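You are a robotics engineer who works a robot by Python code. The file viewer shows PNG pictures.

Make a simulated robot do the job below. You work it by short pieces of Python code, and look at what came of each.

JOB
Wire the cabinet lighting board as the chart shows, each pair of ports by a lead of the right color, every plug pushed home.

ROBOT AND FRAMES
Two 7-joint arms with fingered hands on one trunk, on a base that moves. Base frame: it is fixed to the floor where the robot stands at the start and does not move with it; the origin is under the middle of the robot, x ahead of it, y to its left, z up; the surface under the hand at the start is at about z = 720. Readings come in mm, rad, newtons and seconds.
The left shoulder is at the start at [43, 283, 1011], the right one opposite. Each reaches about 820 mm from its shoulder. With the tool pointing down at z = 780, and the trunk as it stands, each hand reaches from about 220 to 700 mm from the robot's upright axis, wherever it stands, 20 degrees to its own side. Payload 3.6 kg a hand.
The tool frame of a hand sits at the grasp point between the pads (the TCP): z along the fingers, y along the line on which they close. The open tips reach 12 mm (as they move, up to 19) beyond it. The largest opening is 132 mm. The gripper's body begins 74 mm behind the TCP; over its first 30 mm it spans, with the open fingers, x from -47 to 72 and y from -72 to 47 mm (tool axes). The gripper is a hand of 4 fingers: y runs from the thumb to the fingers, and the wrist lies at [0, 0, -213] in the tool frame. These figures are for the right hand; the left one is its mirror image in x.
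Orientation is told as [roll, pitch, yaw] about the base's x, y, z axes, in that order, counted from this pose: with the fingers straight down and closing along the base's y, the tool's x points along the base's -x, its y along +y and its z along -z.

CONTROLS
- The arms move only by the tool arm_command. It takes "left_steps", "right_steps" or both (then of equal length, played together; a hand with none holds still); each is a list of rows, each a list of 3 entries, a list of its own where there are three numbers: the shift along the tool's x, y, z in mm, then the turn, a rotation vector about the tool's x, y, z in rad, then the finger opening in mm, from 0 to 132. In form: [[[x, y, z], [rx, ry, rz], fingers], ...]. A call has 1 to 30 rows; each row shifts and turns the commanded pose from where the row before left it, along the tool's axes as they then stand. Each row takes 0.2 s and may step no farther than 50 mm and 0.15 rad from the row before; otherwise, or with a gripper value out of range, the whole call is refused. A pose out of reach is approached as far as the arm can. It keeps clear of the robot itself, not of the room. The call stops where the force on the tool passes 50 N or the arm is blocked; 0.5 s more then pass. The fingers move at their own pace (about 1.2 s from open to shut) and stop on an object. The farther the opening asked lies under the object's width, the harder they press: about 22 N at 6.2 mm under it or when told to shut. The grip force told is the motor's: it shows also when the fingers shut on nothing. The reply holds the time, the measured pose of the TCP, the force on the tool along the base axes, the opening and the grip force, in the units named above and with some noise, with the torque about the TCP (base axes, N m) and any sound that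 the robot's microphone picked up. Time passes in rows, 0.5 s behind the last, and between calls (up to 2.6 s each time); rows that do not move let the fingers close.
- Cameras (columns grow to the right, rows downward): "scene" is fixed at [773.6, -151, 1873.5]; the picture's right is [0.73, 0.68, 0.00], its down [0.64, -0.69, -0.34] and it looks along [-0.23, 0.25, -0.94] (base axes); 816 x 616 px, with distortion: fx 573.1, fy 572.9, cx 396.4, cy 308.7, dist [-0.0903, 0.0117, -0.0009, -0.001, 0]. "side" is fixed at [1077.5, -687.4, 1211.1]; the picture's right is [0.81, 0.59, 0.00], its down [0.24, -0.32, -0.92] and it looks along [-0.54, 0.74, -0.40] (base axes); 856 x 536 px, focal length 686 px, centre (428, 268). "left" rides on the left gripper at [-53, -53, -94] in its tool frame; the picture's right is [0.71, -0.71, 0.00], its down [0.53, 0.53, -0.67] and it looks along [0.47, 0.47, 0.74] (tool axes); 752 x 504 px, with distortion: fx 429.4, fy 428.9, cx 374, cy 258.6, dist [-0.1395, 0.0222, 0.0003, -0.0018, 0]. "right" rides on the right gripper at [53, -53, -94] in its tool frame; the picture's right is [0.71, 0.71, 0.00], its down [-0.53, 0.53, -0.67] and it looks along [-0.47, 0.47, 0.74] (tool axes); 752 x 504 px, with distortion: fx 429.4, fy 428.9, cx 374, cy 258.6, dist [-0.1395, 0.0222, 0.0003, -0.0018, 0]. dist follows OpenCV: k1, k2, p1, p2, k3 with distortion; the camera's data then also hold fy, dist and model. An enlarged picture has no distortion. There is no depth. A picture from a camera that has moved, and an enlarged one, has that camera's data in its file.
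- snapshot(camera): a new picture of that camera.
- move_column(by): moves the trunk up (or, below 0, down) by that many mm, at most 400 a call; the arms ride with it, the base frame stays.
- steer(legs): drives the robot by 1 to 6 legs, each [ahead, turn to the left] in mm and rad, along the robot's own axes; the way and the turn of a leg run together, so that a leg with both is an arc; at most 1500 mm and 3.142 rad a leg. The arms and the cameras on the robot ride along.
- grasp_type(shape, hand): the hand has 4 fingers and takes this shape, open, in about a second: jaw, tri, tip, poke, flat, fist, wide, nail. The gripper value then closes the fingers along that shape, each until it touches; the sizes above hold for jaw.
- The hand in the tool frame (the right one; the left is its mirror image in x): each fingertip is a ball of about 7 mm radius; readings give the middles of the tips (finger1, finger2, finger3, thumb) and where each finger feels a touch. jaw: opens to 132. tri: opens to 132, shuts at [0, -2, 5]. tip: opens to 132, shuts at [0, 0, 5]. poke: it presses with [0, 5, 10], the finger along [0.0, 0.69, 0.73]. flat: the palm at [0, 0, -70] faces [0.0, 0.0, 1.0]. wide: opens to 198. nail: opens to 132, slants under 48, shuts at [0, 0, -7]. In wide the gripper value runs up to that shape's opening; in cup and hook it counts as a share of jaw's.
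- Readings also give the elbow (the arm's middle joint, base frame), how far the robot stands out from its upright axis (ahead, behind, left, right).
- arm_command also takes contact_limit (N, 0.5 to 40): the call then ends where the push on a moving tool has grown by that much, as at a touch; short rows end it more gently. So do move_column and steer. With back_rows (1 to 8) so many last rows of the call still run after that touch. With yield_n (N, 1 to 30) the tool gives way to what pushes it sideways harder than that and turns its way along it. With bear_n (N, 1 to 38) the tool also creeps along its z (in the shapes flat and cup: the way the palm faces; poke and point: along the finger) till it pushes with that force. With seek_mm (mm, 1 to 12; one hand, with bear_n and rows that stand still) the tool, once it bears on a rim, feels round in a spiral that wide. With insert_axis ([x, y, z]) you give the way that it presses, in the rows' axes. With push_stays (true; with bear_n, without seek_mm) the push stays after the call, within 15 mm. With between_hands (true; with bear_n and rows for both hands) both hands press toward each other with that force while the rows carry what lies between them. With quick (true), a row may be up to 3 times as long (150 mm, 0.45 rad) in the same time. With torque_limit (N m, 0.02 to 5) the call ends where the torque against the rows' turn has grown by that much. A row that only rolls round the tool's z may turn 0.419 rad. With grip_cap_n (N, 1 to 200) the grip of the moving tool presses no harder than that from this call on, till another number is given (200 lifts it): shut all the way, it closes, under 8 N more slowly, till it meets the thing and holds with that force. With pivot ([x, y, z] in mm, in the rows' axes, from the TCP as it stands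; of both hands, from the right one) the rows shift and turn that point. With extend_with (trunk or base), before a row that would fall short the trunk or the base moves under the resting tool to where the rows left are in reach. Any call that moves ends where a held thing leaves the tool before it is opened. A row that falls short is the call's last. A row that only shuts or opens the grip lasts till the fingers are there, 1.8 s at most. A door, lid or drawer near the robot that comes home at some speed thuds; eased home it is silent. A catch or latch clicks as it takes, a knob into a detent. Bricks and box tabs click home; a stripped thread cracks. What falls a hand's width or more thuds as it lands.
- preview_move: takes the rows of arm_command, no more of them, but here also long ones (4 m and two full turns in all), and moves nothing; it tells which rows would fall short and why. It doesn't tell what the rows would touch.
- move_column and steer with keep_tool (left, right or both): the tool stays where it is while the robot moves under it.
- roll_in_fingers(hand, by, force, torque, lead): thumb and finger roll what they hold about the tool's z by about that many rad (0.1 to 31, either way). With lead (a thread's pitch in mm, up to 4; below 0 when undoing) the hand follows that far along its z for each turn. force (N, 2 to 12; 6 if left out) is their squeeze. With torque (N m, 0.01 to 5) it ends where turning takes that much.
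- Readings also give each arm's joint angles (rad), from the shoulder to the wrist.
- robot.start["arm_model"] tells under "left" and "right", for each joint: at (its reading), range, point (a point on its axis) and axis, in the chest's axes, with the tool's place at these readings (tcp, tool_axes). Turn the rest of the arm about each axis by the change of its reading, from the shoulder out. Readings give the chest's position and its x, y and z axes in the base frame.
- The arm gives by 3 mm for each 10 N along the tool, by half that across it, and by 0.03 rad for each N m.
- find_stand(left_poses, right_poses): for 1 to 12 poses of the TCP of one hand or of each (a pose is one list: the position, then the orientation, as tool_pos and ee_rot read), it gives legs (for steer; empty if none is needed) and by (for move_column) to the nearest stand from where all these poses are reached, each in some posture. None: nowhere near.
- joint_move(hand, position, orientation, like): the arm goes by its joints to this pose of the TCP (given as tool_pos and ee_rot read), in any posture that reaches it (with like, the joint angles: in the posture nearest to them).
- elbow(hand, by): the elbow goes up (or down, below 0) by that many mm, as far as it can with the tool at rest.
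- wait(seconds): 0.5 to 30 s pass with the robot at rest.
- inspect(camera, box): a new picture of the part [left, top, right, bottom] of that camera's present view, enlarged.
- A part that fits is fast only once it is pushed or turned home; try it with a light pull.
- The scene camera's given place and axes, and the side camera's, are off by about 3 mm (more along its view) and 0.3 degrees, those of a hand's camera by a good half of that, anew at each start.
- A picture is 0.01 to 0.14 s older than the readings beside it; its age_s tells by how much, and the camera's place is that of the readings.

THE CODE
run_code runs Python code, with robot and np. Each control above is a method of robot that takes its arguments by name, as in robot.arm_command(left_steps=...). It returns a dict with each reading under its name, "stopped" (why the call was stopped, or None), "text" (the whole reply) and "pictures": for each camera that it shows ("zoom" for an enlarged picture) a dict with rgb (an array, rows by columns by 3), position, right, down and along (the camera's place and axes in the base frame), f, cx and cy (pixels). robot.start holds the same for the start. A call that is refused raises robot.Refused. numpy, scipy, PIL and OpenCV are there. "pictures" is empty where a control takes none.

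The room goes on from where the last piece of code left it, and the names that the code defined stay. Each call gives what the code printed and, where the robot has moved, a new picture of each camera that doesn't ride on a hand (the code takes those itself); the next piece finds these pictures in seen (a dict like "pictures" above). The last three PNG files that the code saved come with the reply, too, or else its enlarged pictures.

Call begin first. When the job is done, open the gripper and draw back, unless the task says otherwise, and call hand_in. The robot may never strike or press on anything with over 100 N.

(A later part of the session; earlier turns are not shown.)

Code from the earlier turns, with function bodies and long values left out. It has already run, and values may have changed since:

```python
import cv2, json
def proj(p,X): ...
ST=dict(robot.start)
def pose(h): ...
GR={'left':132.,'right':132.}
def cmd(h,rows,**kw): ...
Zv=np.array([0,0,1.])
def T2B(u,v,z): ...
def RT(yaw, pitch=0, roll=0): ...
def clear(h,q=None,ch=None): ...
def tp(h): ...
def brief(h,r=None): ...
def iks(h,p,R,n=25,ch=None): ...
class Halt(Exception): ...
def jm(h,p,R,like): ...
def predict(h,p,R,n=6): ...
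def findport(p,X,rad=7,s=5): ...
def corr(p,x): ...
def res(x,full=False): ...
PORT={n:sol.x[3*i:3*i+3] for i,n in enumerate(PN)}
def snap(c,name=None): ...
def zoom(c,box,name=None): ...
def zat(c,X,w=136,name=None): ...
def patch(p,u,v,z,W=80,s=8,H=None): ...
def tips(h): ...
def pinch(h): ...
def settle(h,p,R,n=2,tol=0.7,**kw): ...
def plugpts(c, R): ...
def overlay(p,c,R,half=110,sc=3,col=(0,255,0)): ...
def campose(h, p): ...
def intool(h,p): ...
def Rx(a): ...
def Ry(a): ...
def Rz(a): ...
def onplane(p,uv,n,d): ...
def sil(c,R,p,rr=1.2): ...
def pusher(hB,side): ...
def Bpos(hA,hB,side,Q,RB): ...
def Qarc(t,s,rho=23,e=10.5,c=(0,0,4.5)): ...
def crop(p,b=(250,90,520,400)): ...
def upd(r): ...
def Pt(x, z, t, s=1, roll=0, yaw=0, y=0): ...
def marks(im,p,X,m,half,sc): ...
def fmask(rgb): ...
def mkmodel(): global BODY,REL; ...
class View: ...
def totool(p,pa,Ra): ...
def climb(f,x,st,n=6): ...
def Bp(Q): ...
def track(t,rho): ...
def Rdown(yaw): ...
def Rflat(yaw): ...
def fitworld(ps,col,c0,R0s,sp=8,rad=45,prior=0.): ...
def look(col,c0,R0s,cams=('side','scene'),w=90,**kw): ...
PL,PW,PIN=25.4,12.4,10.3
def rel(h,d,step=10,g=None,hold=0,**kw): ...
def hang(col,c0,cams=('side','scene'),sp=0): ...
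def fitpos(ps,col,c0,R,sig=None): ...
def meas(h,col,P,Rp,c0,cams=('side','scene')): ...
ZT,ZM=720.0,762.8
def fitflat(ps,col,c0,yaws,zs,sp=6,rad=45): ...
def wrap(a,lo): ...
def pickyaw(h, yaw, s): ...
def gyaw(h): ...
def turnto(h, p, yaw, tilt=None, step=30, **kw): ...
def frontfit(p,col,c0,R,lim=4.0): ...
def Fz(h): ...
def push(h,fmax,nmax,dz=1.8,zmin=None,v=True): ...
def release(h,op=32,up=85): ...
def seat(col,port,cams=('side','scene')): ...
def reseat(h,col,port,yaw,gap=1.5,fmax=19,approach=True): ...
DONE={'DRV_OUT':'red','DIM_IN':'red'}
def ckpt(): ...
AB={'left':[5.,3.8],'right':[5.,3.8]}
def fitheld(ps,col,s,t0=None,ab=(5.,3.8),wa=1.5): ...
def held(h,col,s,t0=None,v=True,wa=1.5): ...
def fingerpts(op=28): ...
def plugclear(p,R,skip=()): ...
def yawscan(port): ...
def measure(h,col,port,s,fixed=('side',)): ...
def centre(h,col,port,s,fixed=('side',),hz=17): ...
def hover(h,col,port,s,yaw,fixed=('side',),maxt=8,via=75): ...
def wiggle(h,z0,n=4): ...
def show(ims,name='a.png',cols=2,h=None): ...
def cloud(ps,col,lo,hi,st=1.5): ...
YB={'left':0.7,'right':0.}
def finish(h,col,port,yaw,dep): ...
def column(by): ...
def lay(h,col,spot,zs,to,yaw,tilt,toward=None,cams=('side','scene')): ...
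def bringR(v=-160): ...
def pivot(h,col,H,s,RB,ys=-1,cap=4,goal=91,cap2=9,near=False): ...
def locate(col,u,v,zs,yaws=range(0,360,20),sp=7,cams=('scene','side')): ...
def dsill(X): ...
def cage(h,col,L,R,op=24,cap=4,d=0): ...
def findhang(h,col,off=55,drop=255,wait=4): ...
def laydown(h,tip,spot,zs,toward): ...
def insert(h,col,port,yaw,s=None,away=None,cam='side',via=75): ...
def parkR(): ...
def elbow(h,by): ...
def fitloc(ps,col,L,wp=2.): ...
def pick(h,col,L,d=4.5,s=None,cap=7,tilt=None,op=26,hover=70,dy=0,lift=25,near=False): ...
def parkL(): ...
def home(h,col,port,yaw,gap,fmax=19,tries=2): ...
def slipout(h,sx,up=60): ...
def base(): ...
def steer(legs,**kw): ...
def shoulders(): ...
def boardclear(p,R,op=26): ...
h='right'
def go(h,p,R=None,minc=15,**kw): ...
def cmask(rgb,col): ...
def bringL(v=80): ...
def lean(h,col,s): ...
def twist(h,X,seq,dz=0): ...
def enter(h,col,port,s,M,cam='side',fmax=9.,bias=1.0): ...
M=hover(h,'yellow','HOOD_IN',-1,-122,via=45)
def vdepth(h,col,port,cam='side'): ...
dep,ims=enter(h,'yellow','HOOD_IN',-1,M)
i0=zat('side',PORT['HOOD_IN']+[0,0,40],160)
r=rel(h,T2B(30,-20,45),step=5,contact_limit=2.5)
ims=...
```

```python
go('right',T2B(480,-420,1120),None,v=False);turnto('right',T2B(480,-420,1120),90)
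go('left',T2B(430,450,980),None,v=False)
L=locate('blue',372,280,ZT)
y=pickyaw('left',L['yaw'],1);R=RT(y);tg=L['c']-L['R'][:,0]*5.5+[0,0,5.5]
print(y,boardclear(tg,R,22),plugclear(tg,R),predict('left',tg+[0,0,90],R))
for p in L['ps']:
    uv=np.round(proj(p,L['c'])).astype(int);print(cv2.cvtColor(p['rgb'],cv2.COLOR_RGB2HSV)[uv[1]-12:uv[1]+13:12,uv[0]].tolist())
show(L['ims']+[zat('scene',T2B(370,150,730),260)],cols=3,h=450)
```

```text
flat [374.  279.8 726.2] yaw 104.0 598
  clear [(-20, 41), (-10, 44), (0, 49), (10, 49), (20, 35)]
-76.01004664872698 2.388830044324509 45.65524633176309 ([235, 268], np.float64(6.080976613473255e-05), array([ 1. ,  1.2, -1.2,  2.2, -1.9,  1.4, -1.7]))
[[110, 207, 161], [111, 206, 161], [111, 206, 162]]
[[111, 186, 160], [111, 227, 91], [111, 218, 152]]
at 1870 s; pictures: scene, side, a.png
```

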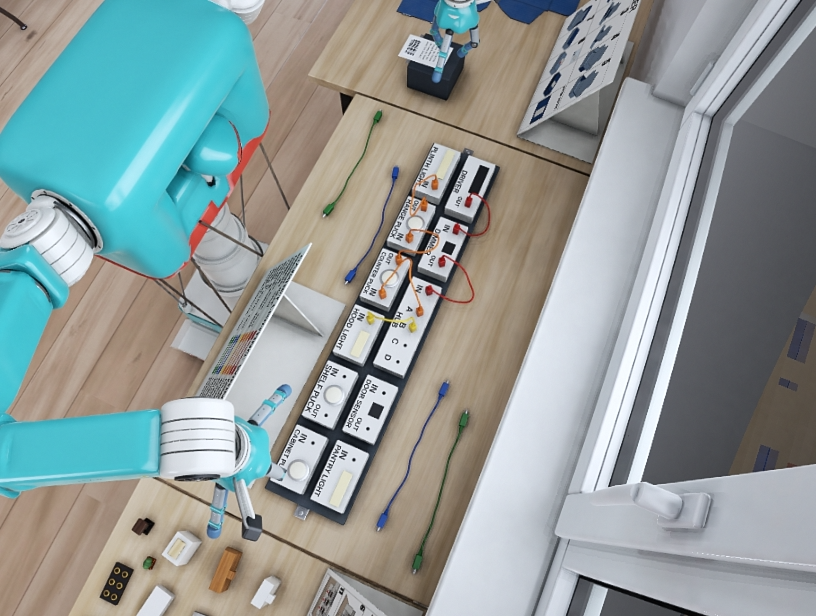

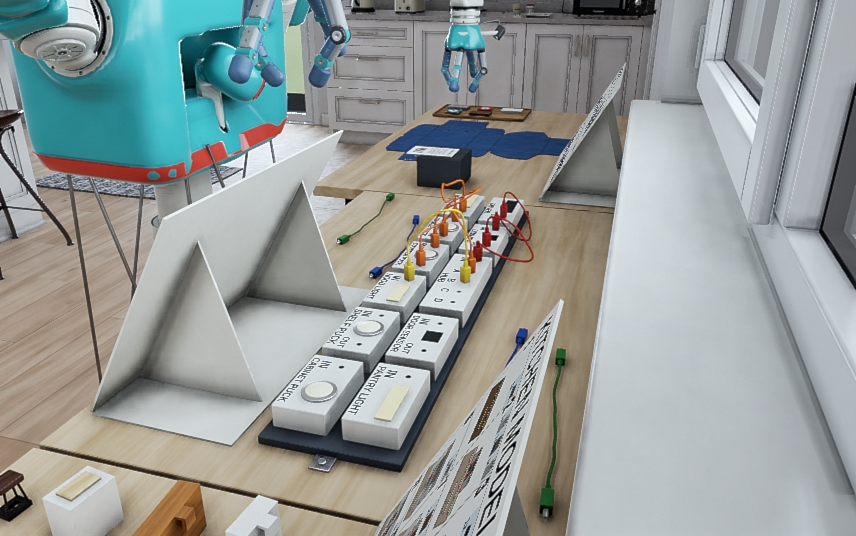

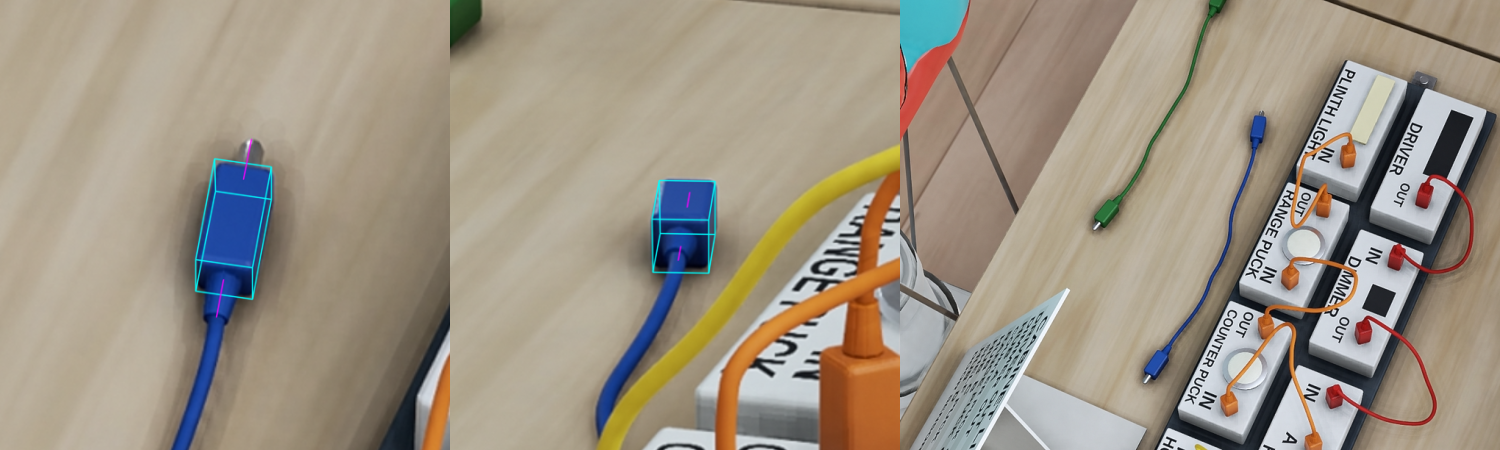

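```python
h='left';GR[h]=22
turnto(h,T2B(390,360,900),-76);go(h,tg+[0,0,45],RT(-76)@Rx(-4),step=15,hold=1)
p=snap(h);hsv=cv2.cvtColor(cv2.GaussianBlur(p['rgb'],(3,3),0.6),cv2.COLOR_RGB2HSV)
m=cmask(p['rgb'],'blue');ov=p['rgb'].copy();ov[m]=[255,0,255]
Hh=np.clip((hsv[...,0].astype(int)-100)*16,0,255).astype(np.uint8)*(hsv[...,1]>60)
show([p,ov,cv2.applyColorMap(Hh,cv2.COLORMAP_JET)[...,::-1],np.dstack([hsv[...,1]]*3)],cols=2)
uv=np.round(proj(p,L['c']+[0,0,6])).astype(int);print(hsv[uv[1],uv[0]])
k=(hsv[...,0]>=100)&(hsv[...,0]<=116)&(hsv[...,1]>60)
print(np.histogram2d(hsv[...,0][k],hsv[...,1][k],bins=[np.arange(100,117,2),np.arange(60,261,25)])[0].astype(int))
```

```text
l [372.1 275.5 775. ] rpy [  3.4   0.1 -75.9] F [-0.3 -0.6 -0.2] op 22.9 gf 0.1 clr 233 362 q [ 0.8  1.2 -1.2  2.2 -2.1  1.4 -1.7]  
[111 202 135]
[[  534   390   270   215    53    29    10     3]
 [ 1552  1403  1638   618    52    17    20     3]
 [ 6450 13252 11885  4129   373   243    34     9]
 [ 3576  5766  6982  1811   104   144    49     2]
 [ 1053   461   462   797  1038    38    41     5]
 [  308   402   157   100   304  1973  1090    33]
 [  179   137   176    89   268   179    96    25]
 [  103    65    50    46    71    34    10     0]]
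at 1878 s; pictures: scene, side, a.png
```

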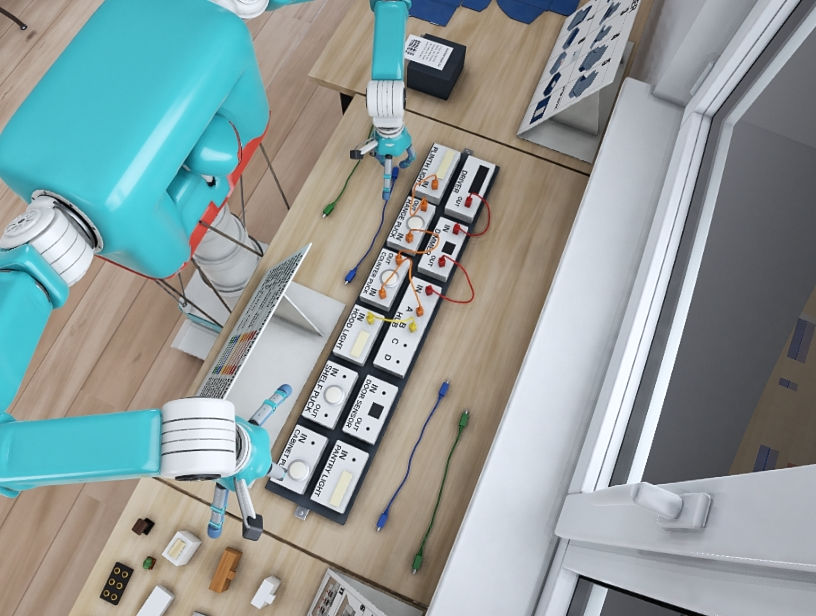

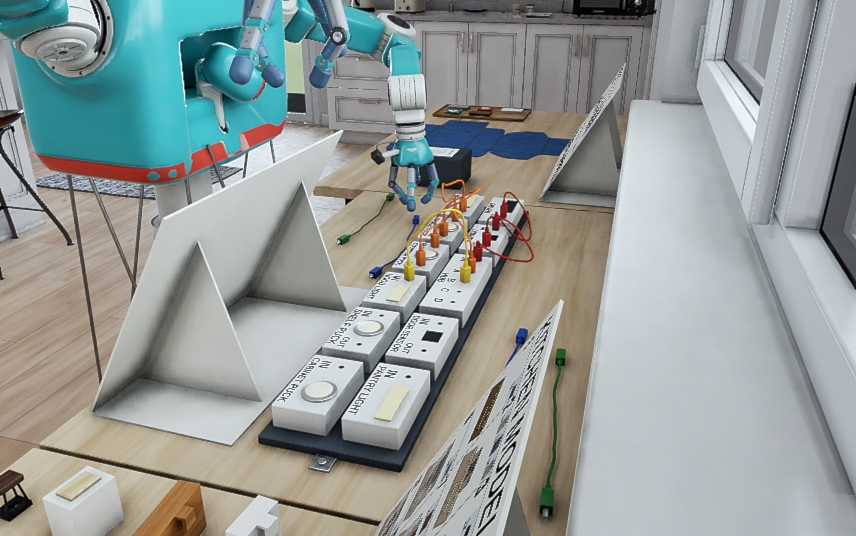

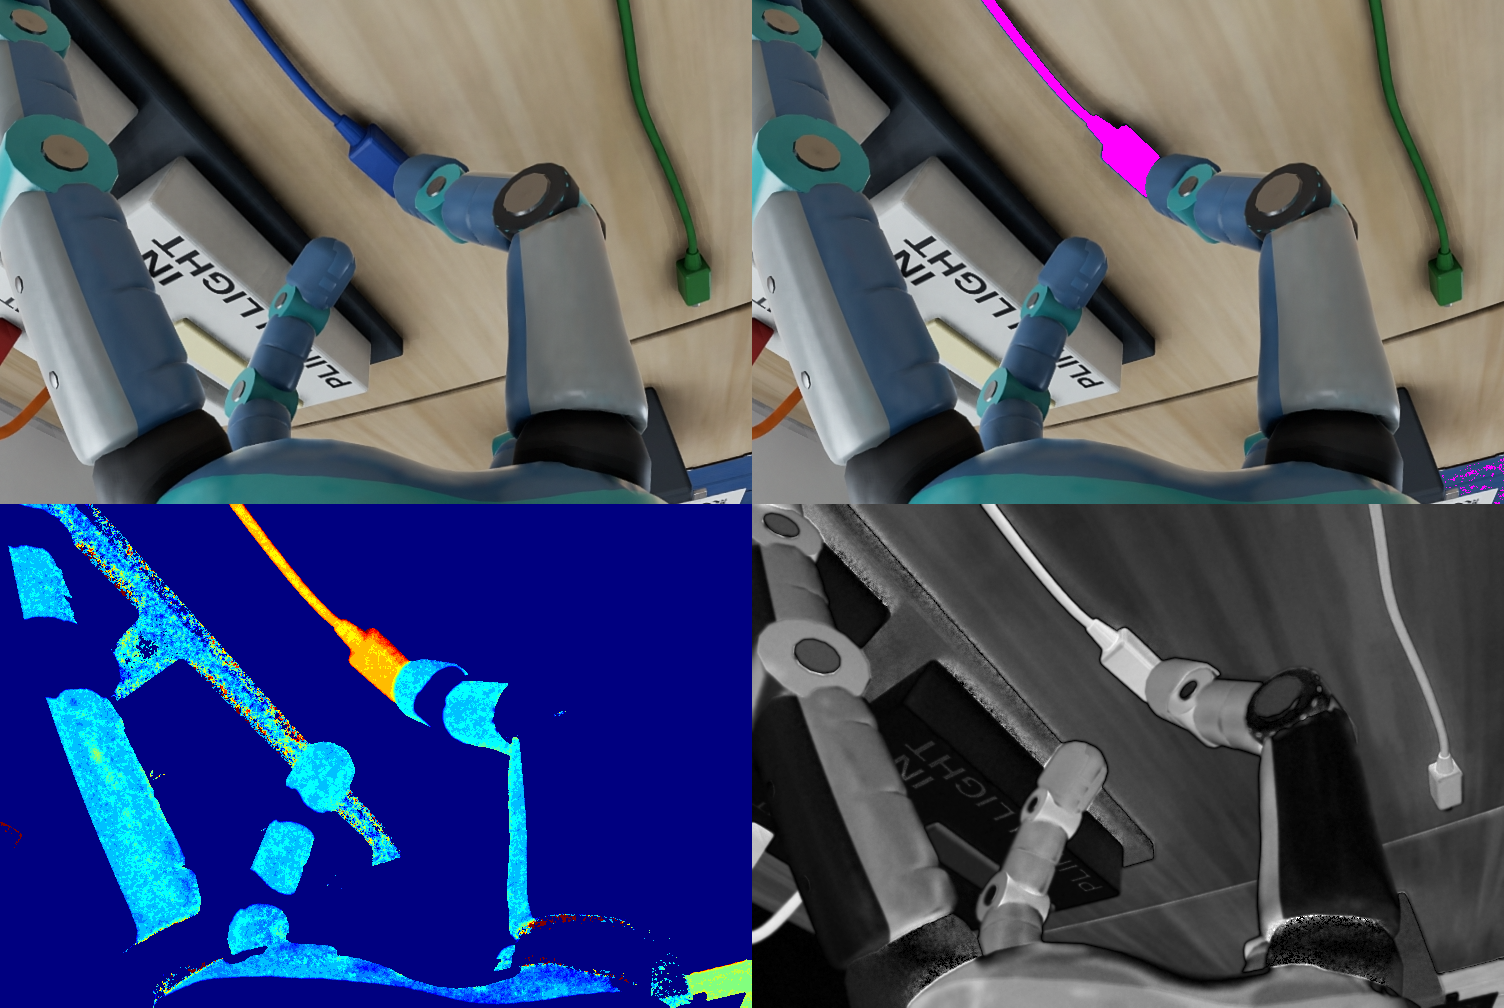

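```python
_cm1=cmask
def cmask(rgb,col):
    if col!='blue': return _cm1(rgb,col)
    hsv=cv2.cvtColor(cv2.GaussianBlur(rgb,(3,3),0.7),cv2.COLOR_RGB2HSV).astype(int);H,S,Vv=hsv[...,0],hsv[...,1],hsv[...,2]
    return ((H>=109)&(H<=122)&(S>150)&(Vv>25))|((H>=109)&(H<=122)&(S>85)&(Vv>115))
H=pick(h,'blue',L,d=5.5,op=22,tilt=Rx(-3),near=True);brief(h)
go(h,T2B(378,255,850),RT(-80),step=12,v=False)
go(h,T2B(385,160,960),RT(-85),step=12)
go(h,T2B(392,140,1060),RT(-85),step=8)
go(h,T2B(400,140,1180),RT(-80)@Ry(-15),step=10)
H2=held(h,'blue',1,0)
show(H['ims']+H2['ims'],cols=3,h=400)
```

```text
clearance to plugs 47
  loc [373.1 281.2 726.2] yaw 103.0 294
  loc [374.6 281.9 726.2] yaw 103.3 432
  touch at 13.4 held [3.7 2.4 2.1 0.7 1.3 0.6] tip [26.6  1.   3.8] 332 op 11.2
l [376.7 275.2 759.3] rpy [  2.8   0.1 -77.3] F [1.  0.2 0.4] op 11.2 gf 7.0 clr 236 358 q [ 0.8  1.1 -1.2  2.2 -2.1  1.3 -1.7]  
l [386.4 161.1 960.4] rpy [ -0.2  -0.1 -84.8] F [ 0.3 -0.1 -0.3] op 11.2 gf 7.1 clr 155 346 q [ 1.3  0.9 -1.   2.2 -1.5  1.7 -1.5]  
l [ 390.6  137.1 1059.8] rpy [  0.1   0.  -85.1] F [ 0.3  0.2 -1. ] op 10.6 gf 7.0 clr 179 365 q [ 1.6  0.9 -1.   2.1 -1.3  1.7 -1.5]  
l [ 400.8  141.5 1180.2] rpy [  0.1 -15.  -80.1] F [-0.2 -0.3 -0.4] op 10.6 gf 6.8 clr 267 413 q [ 1.7  1.1 -0.8  1.9 -1.1  1.7 -1.6]  
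held [ 3.4  2.  -5.7  0.9  1.1  0.5] tip [26.4  1.1 -0.1] 325 op 10.6
at 1898 s; pictures: scene, side, a.png
```

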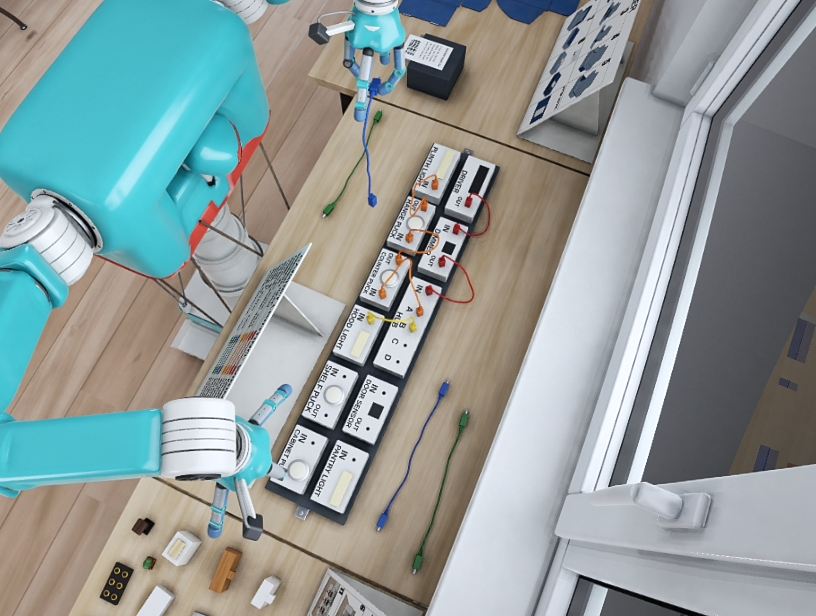

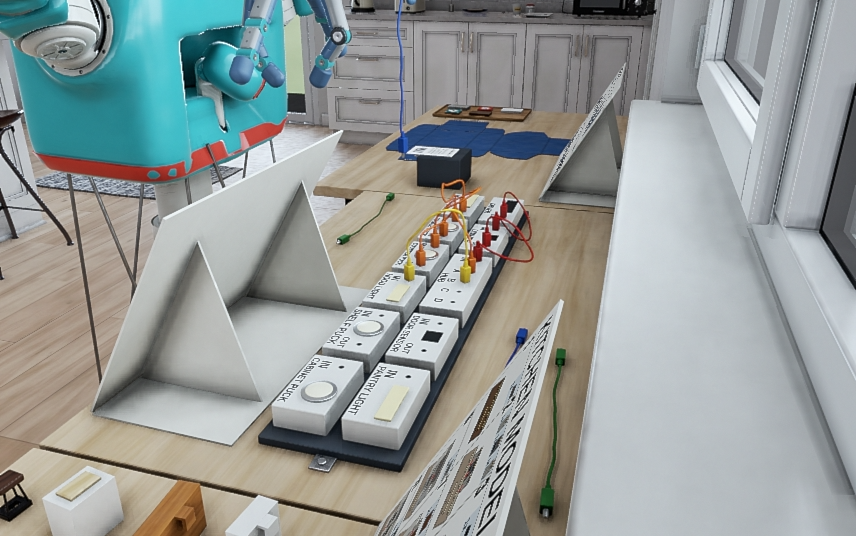

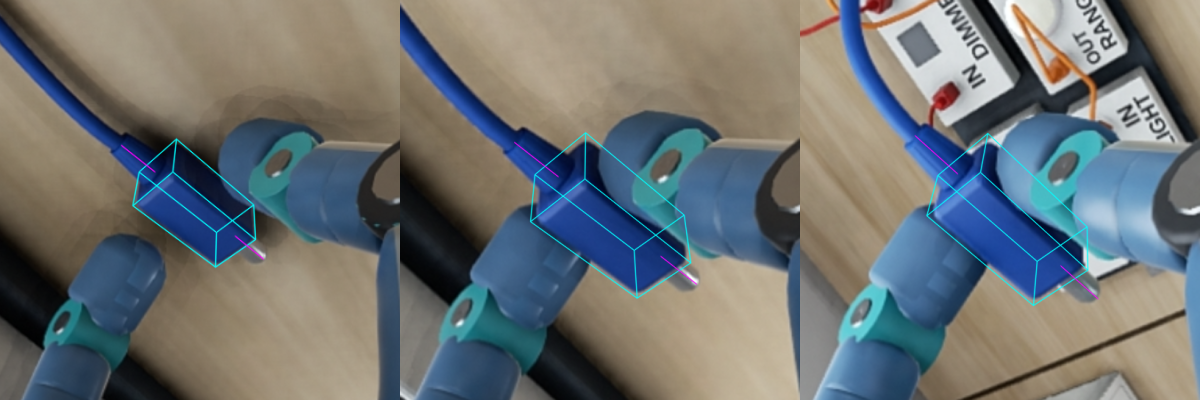

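```python
AB[h]=[5.0,3.5]
go(h,T2B(500,40,1180),RT(-75)@Ry(-20),step=6)
steer([[-38,0]],keep_tool='left');steer([[0,-20]],keep_tool='left');print(shoulders());brief('left');brief('right')
R=RT(-75)@Ry(-20)
print(predict(h,T2B(527,-195,1175),R),predict(h,T2B(527,-195,1030),R))
```

```text
l [ 500.    40.4 1179.7] rpy [  0.  -20.1 -75.2] F [0.2 0.5 0.8] op 10.6 gf 7.0 clr 238 337 q [ 1.8  0.7 -1.   1.5 -1.3  1.6 -1.6]  
base [ -3.3 -12.2   0.7] None None
base [ -0.3  12.8 -19.2] None None
[array([ 136.,  252., 1154.]), array([ -50., -266., 1161.])]
l [ 494.5   41.7 1177.8] rpy [ -0.2 -20.1 -75.1] F [-0.  -0.1 -1. ] op 10.6 gf 7.4 clr 236 337 q [ 1.7  1.1 -0.9  1.7 -1.2  1.7 -1.5]  
r [ 273.3 -545.7 1120.3] rpy [-0.1  0.3 69.8] F [-0.3 -0.2 -0.1] op 25.9 gf 0.0 clr 155 495 q [ 2.   1.5 -1.7  1.6  2.  -1.7 -2.7]  
([215, 311], np.float64(0.000575662303436311), array([ 1.9,  0.4, -1.1,  0.8, -1.4,  1.6, -1.6])) ([127, 228], np.float64(0.00019772020393965328), array([ 1.7,  0.4, -1.1,  1.2, -1.6,  1.4, -1.5]))
at 1909 s; pictures: scene, side
```

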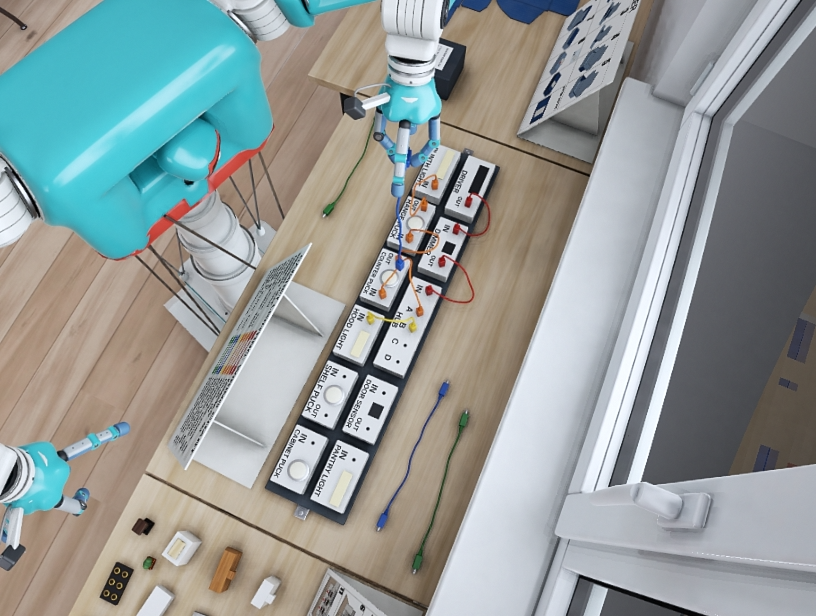

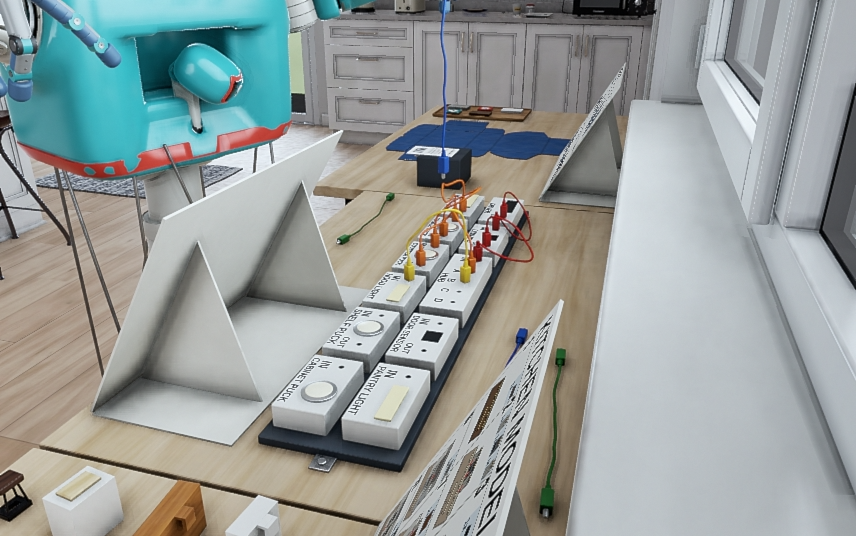

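```python
go(h,T2B(525,-170,1175),R,step=7,v=False);go(h,T2B(527,-197,1075),R,step=7)
F=findhang(h,'blue',off=58,drop=245);assert F['score']>400
laydown(h,F['tip'],T2B(541,-256,0),ZM,T2B(541,0,0))
turnto(h,T2B(517,-162,905),0,Rx(40),step=12);brief(h)
H=held(h,'blue',1);yawscan('HUB_C')
show([zat('side',T2B(540,-180,820),300),zat('scene',T2B(540,-180,820),220)]+H['ims'],cols=3,h=450)
```

```text
l [ 526.8 -197.2 1073.8] rpy [ -0.2 -20.  -75. ] F [-0.3  0.  -0.2] op 10.5 gf 7.0 clr 152 250 q [ 1.7  0.4 -1.1  1.1 -1.5  1.4 -1.5]  
plug c [ 544.6 -254.   826.3] tip [ 544.6 -254.2  803.3] axis [   0.   -1. -100.] 687
  hang offset [  17.6  -57.2 -270.7]
l [ 518.3 -164.   905.1] rpy [-40.1  -0.3   0.4] F [-0.5 -0.4 -0.3] op 9.4 gf 6.8 clr 99 188 q [ 1.2  0.6 -1.1  1.5 -1.7  0.9 -0.2]  
held [ 3.6  3.  -8.3  0.8  0.7  0.8] tip [26.7  1.1 -0.4] 354 op 9.4
HUB_C -90:-16 -80:-3 -70:8 -60:15 -50:8 -40:5 -30:1 -20:-5 -10:-12 0:-14 10:-10 20:-4 30:1 40:6 50:11 60:15 70:7 80:-4
at 1940 s; pictures: scene, side, a.png
```

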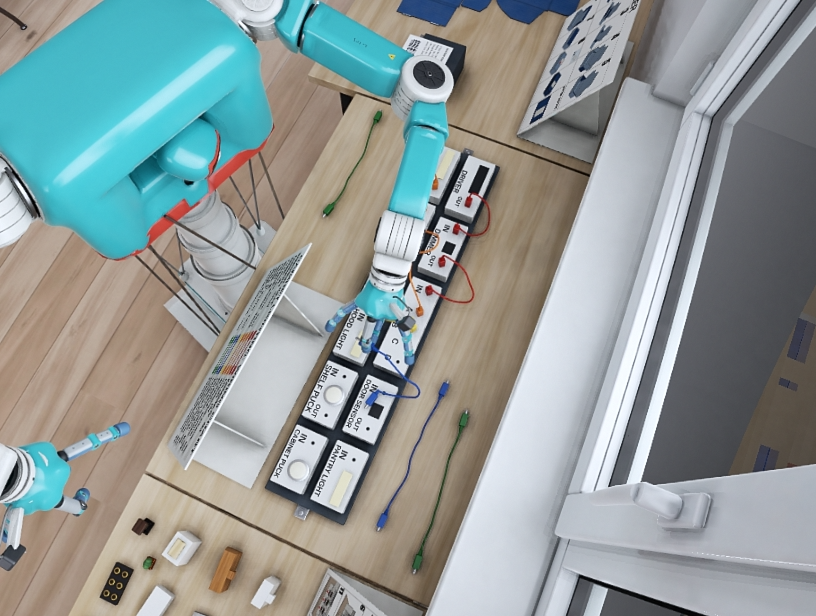

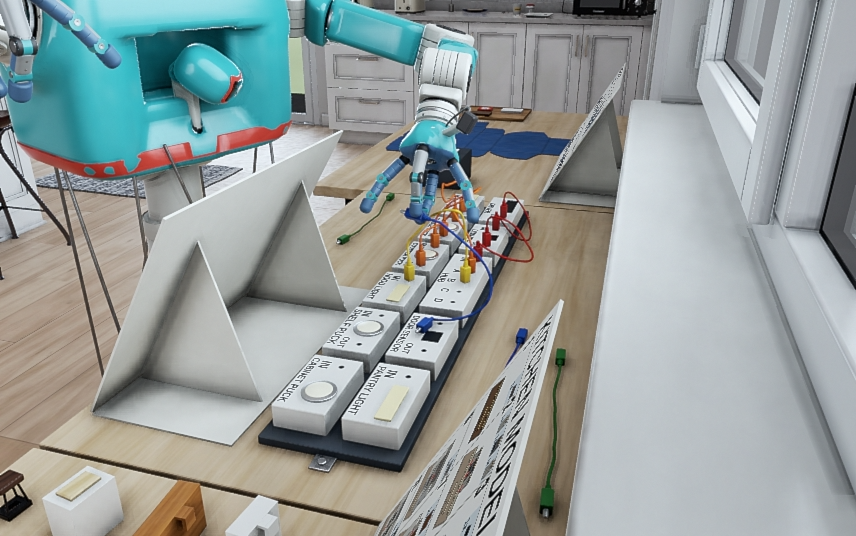

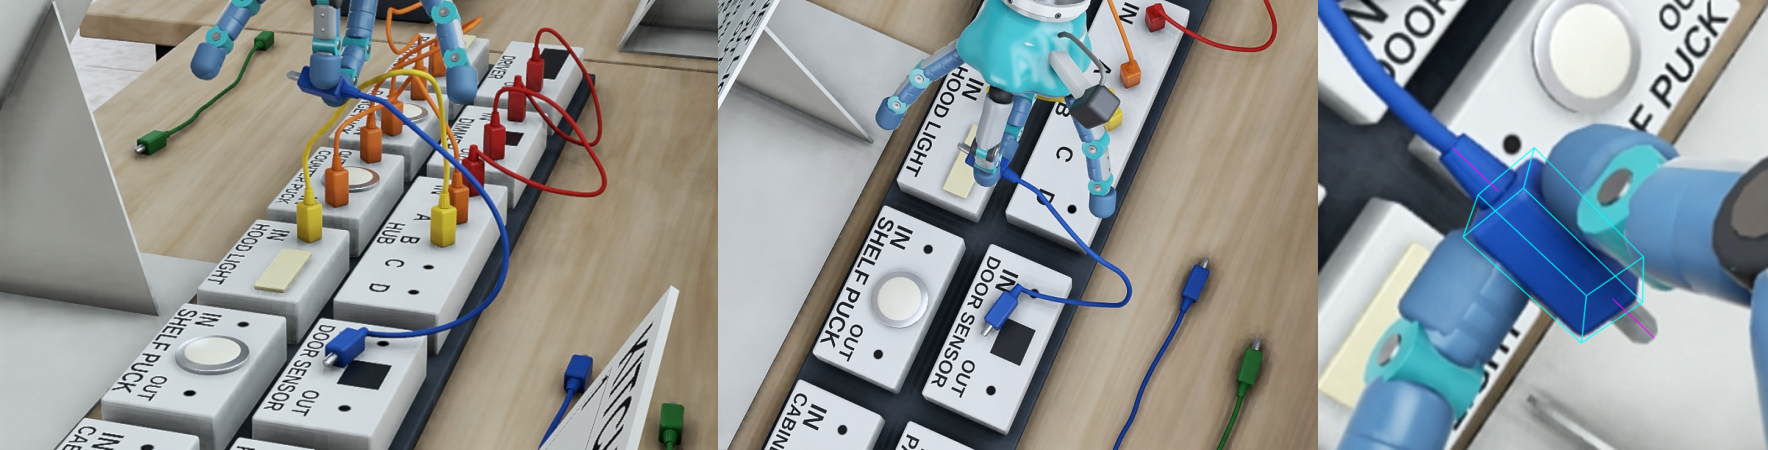

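```python
GR['right']=20
go('right',T2B(480,-420,1110),RT(90),v=False);go('right',T2B(505,-345,960),RT(90));print(tips('right')[2])
AB[h]=[4.5,3.3];H=held(h,'blue',1)
H=pivot(h,'blue',H,1,RT(90))
p=tp('right');go('right',T2B(505,p[1]-50,p[2]+90),None,v=False);go('right',T2B(470,-430,1100),None)
show(H['seq']+[zat('side',T2B(540,-180,820),300)],cols=5,h=330)
```

```text
r [ 504.4 -345.3  957.6] rpy [ 0.3  0.5 90.1] F [ 0.1 -0.1  0.6] op 18.5 gf 0.0 clr 92 215 q [ 1.7  0.6 -1.6  1.   1.9 -1.4 -2.8]  
[-94.3  -0.1  -6.9]
held [ 3.4  2.7 -8.5  0.8 -0.6  0.9] tip [26.5  1.1 -0.7] 353 op 9.3
  pivot -5:-8(1N) 11:-7(0N) 28:7(1N) 45:38(1N) 62:62(2N) 79:85(1N) 83:92(1N)
held [ 2.6  4.9 88.2  1.3  0.1 -0. ] tip [-4.1  1.3 26.3] 291 op 9.0
r [ 469.2 -428.5 1101.4] rpy [ 0.2  0.1 90. ] F [-0.4  0.3 -0.4] op 18.5 gf 0.1 clr 140 311 q [ 1.9  0.8 -1.5  0.9  1.9 -1.7 -3. ]
at 1962 s; pictures: scene, side, a.png
```

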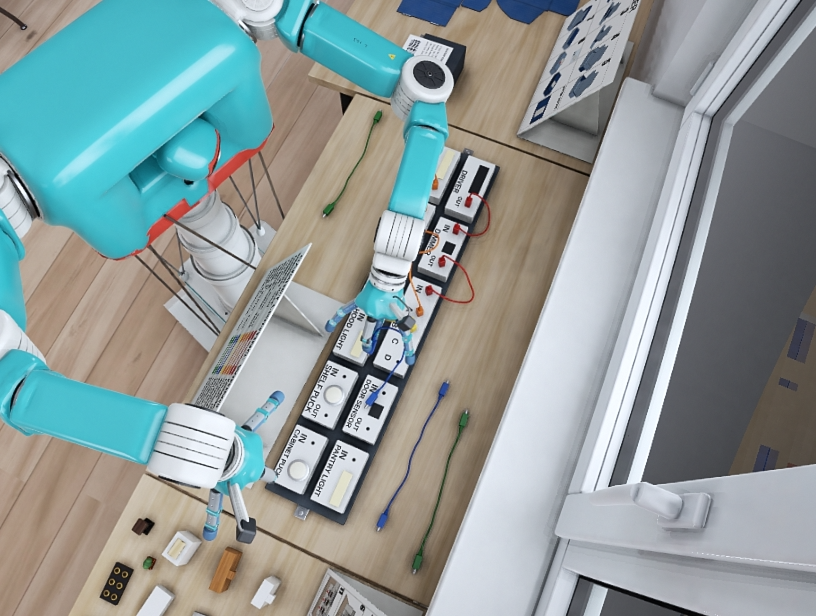

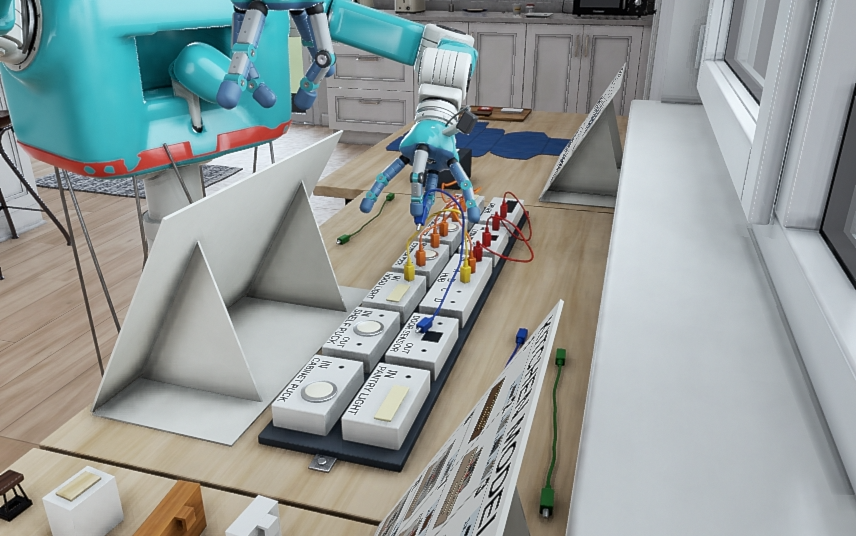

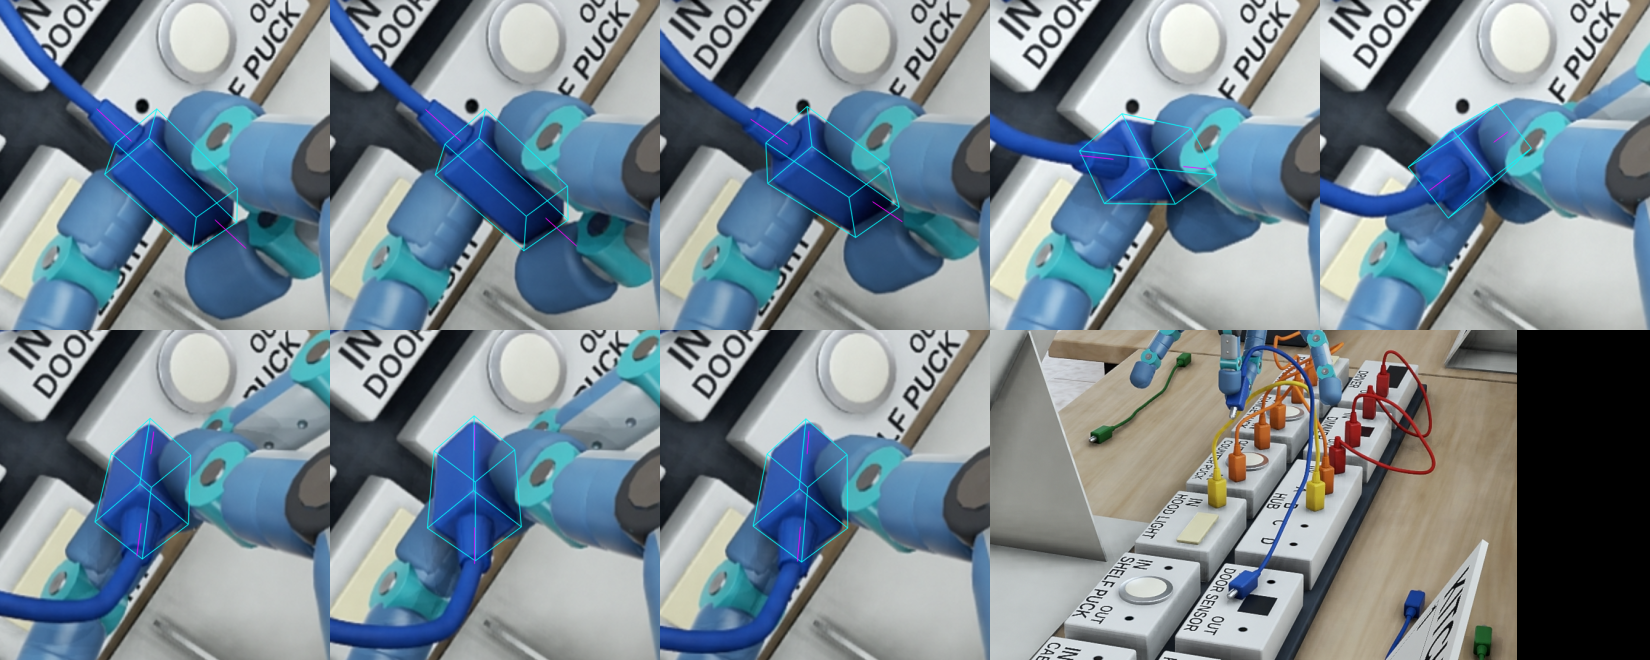

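```python
AB[h]=[3.8,4.0]
turnto(h,T2B(550,-140,895),-58,step=10)
M=hover(h,'blue','HUB_C',1,-58,via=85);brief(h)
show(M['ims']+[snap(h),zat('side',PORT['HUB_C']+[0,0,30],200)],cols=2,h=450)
```

```text
e [ 2.3  0.4 17.7] | pose [ 1.1 -0.1 19.4] hand 0.8 side [ 1.5 -2. ] 0.92 0.00 | [ 1.9  5.5 86.3] ax [-0.  0.]
  e [ 0.7  0.3 17.3] | pose [-0.7  0.  19.4] hand 1.1 side [ 1.6 -2.6] 0.92 0.00 | [ 2.1  5.4 86.4] ax [-0.  0.]
  e [ 0.7 -0.2 17.5] | pose [-0.7 -0.5 19.6] hand 1.2 side [ 1.6 -2.5] 0.92 0.00 | [ 2.3  5.4 86.5] ax [-0.  0.]
  e [-0.1 -0.4 17. ] | pose [-0.  -0.7 19.1] hand -0.4 side [ 0.1 -2.4] 0.92 0.00 | [ 1.8  5.5 86.5] ax [-0.  0.]
l [ 560.1 -100.   807.5] rpy [ -0.1  -3.3 -58. ] F [ 0.1  0.8 -0.6] op 6.7 gf 9.8 clr 114 172 q [ 1.4  0.4 -1.4  1.  -1.7  1.3 -1.4]
at 1970 s; pictures: scene, side, a.png
```

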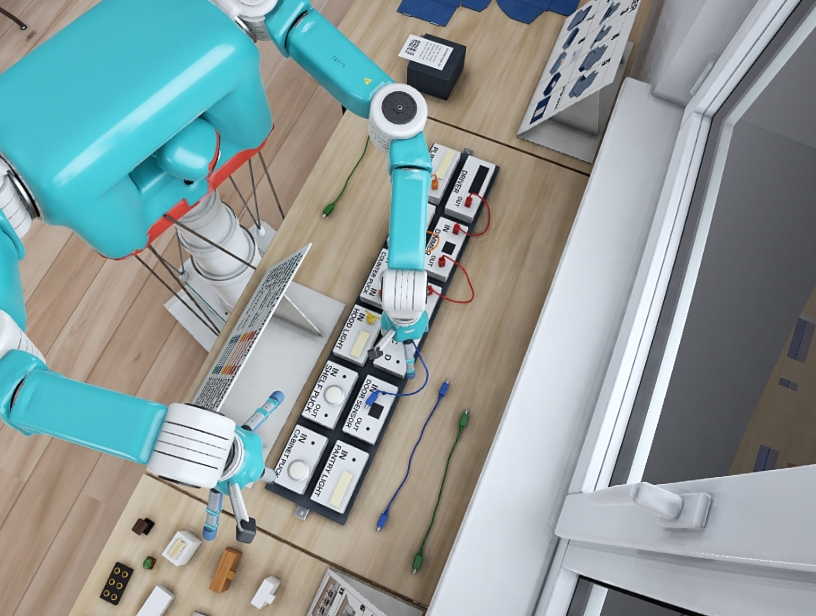

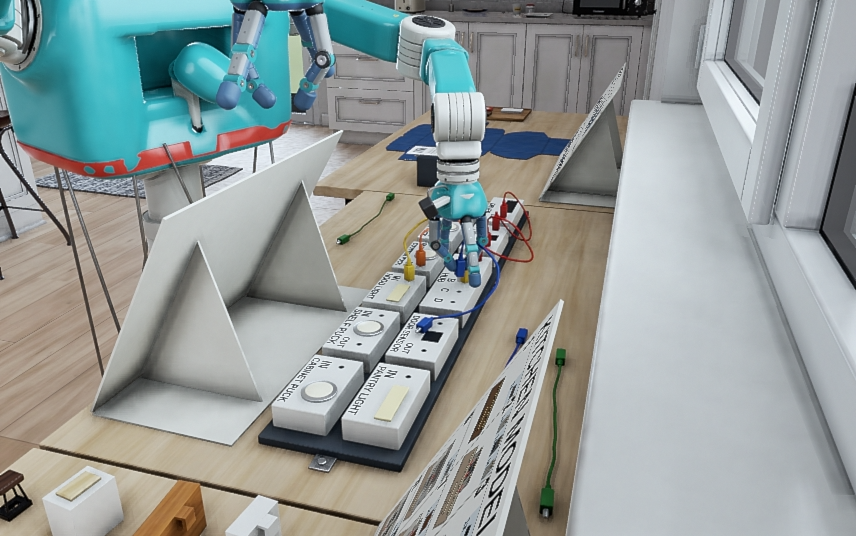

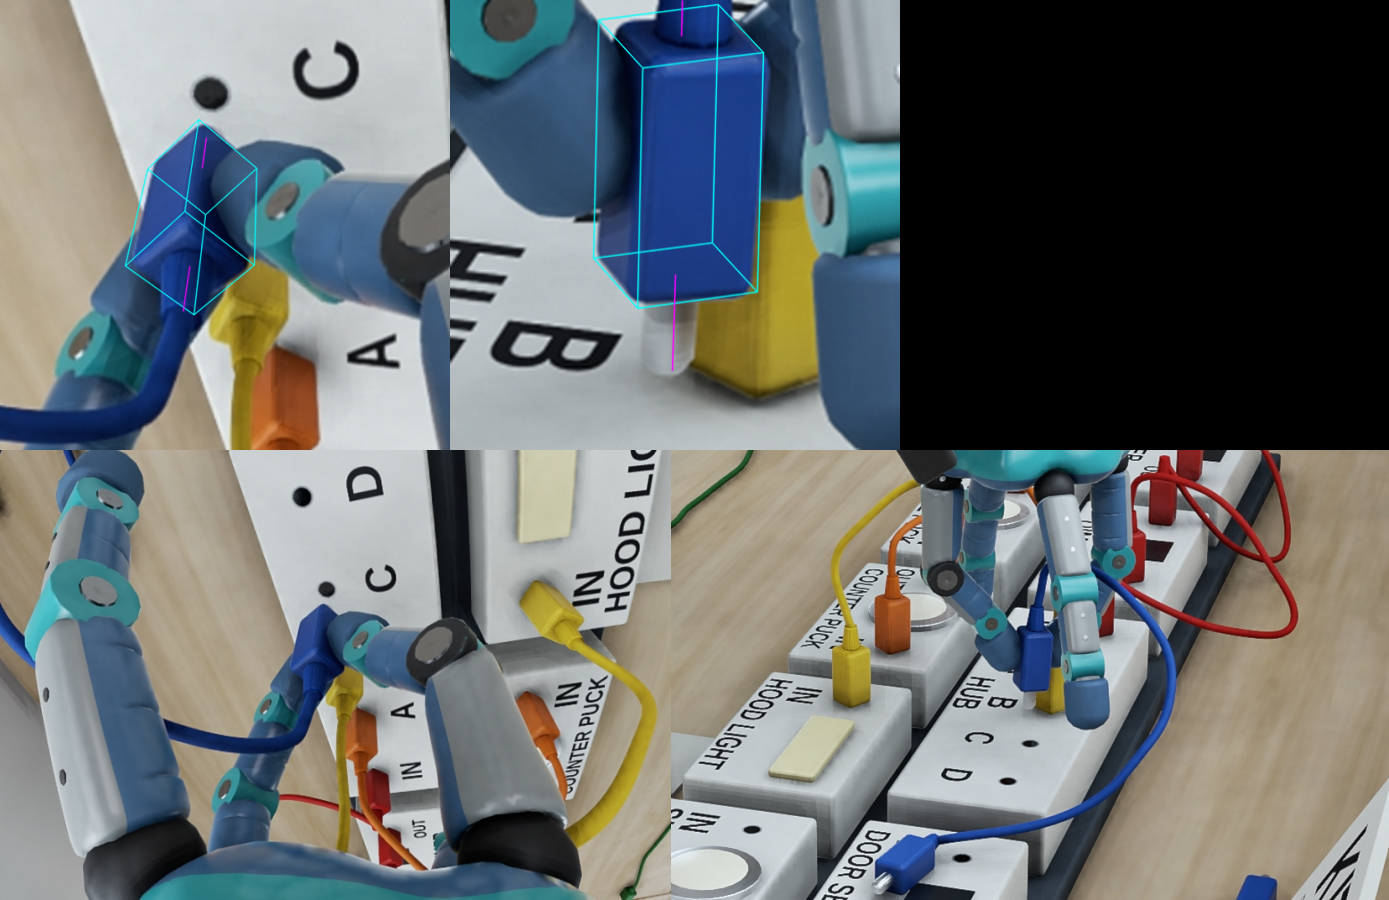

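```python
dep,ims=enter(h,'blue','HUB_C',1,M)
show(ims[-4:],cols=4,h=400)
```

```text
seen depth 0.9 lateral 1.9 fit 0.87 0.00
  seen depth 1.8 lateral 2.0 fit 0.87 0.00
   ['F1.9 lean0.4', 'F2.8 lean1.7']
Traceback (most recent call last):
  File "code166", line 1, in <module>
    dep,ims=enter(h,'blue','HUB_C',1,M)
            ~~~~~^^^^^^^^^^^^^^^^^^^^^^
  File "code156", line 17, in enter
    print('  ',log);show(ims[-6:]+[snap(h)],cols=4,h=400);raise Halt('not entered')
                                                          ^^^^^^^^^^^^^^^^^^^^^^^^^
Halt: not entered
at 1976 s; pictures: scene, side, a.png
```

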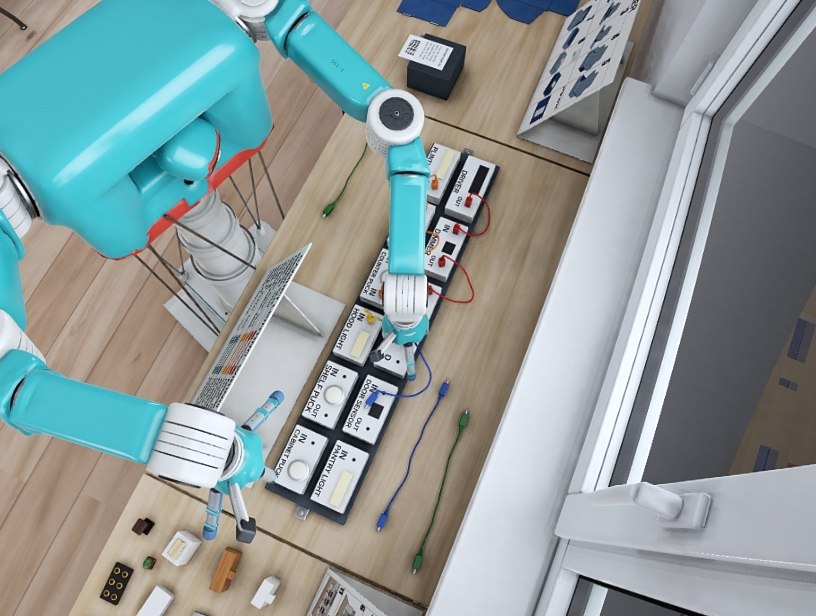

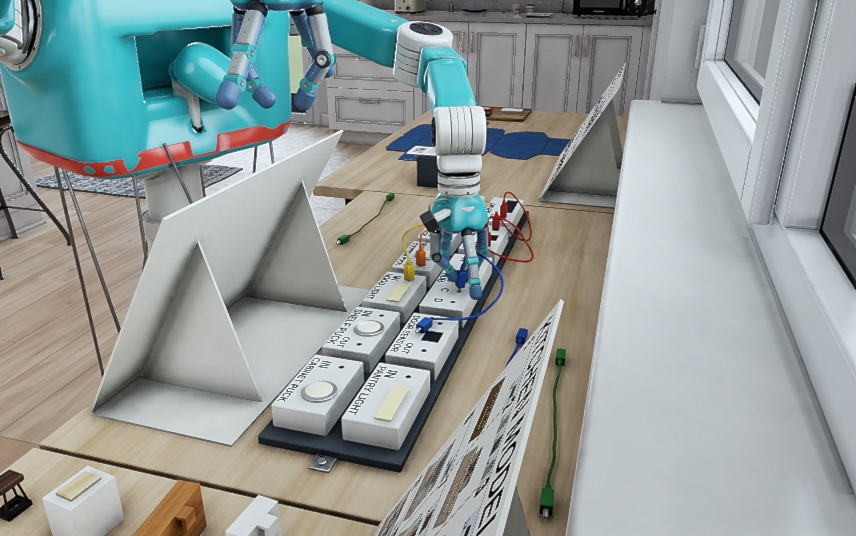

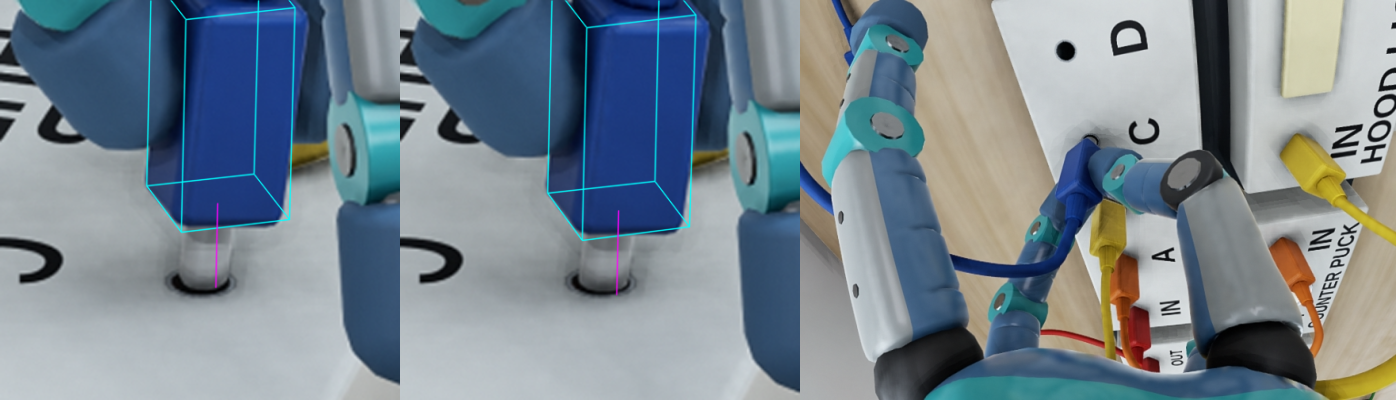

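```python
def vdepth(h,col,port,cam='side'):
    global LAT
    P=PORT[port];R=pose(h)[1];Rp=np.c_[-Zv,R[:,1],np.cross(-Zv,R[:,1])]
    z=zat(cam,P+[0,0,12],60) if cam in('side','scene') else snap(cam)
    a,b,x,fr,bad,im=frontfit(z,col,P+[0,0,PL/2+7],Rp,lim=6);LAT=(a,x[0])
    dep=PIN-7-x[1]/b[2];return dep,(fr>0.22 and bad<0.15),im
def enter(h,col,port,s,M,cam='side',fmax=9.,bias=1.0):
    P=PORT[port];R=pose(h)[1];ims=[];log=[];tw=0
    if M is not None:
        cmd(h,[[[0,0,0],[0,0,0],0]],grip_cap_n=17)
        rel(h,-M['e']*[0.6,0.6,0]+[0,0,-(M['e'][2]-2.5)],step=3,hold=1)
    for k in range(18):
        d=np.array([0,0,-1.4]);f=Fz(h)
        if f>1.8:
            a,x,H=lean(h,col,s);dep,ok,im=vdepth(h,col,port,cam);ims.append(im);sa,lat=LAT;lat-=0.3
            yv=R[:,1]*[1,1,0];dx=np.clip((a-s*bias)*0.3,-1,1);d+=x*dx
            if abs(sa@yv)>0.45 and ok and dep>1.2: d+=yv*np.clip((-0.6*lat-dx*(sa@x))/(sa@yv),-1,1)*(abs(lat)>0.5)
            log.append('F%.1f d%.1f lean%.1f lat%.1f'%(f,dep,a,lat))
            if ok and dep>=(3.9 if tw<2 else 3.5) and f>5: print('  ',log);return dep,ims
            if not ok or ST[h+'_opening']<4 or tw>4 or (f>5.5 and dep<1.0): break
            if f>fmax: d[2]=-0.01
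            if f>5.5: rel(h,d,step=0.9);twist(h,P,[3,3,-3,-3,-3,-3,3,3]);tw+=1;log.append('tw');continue
        if tp(h)[2]<ZM+18: break
        rel(h,d,step=0.9,hold=2)
    print('  ',log);show(ims[-6:]+[snap(h)],cols=4,h=400);raise Halt('not entered')
dep,ims=enter(h,'blue','HUB_C',1,None)
show(ims[-4:],cols=4,h=400)
```

```text
['F2.8 d1.8 lean1.8 lat1.7', 'F4.1 d2.7 lean1.3 lat1.4', 'F4.5 d2.7 lean1.2 lat1.4', 'F6.8 d2.7 lean0.2 lat1.3', 'tw', 'F5.6 d4.3 lean0.5 lat1.0']
at 1981 s; pictures: scene, side, a.png
```

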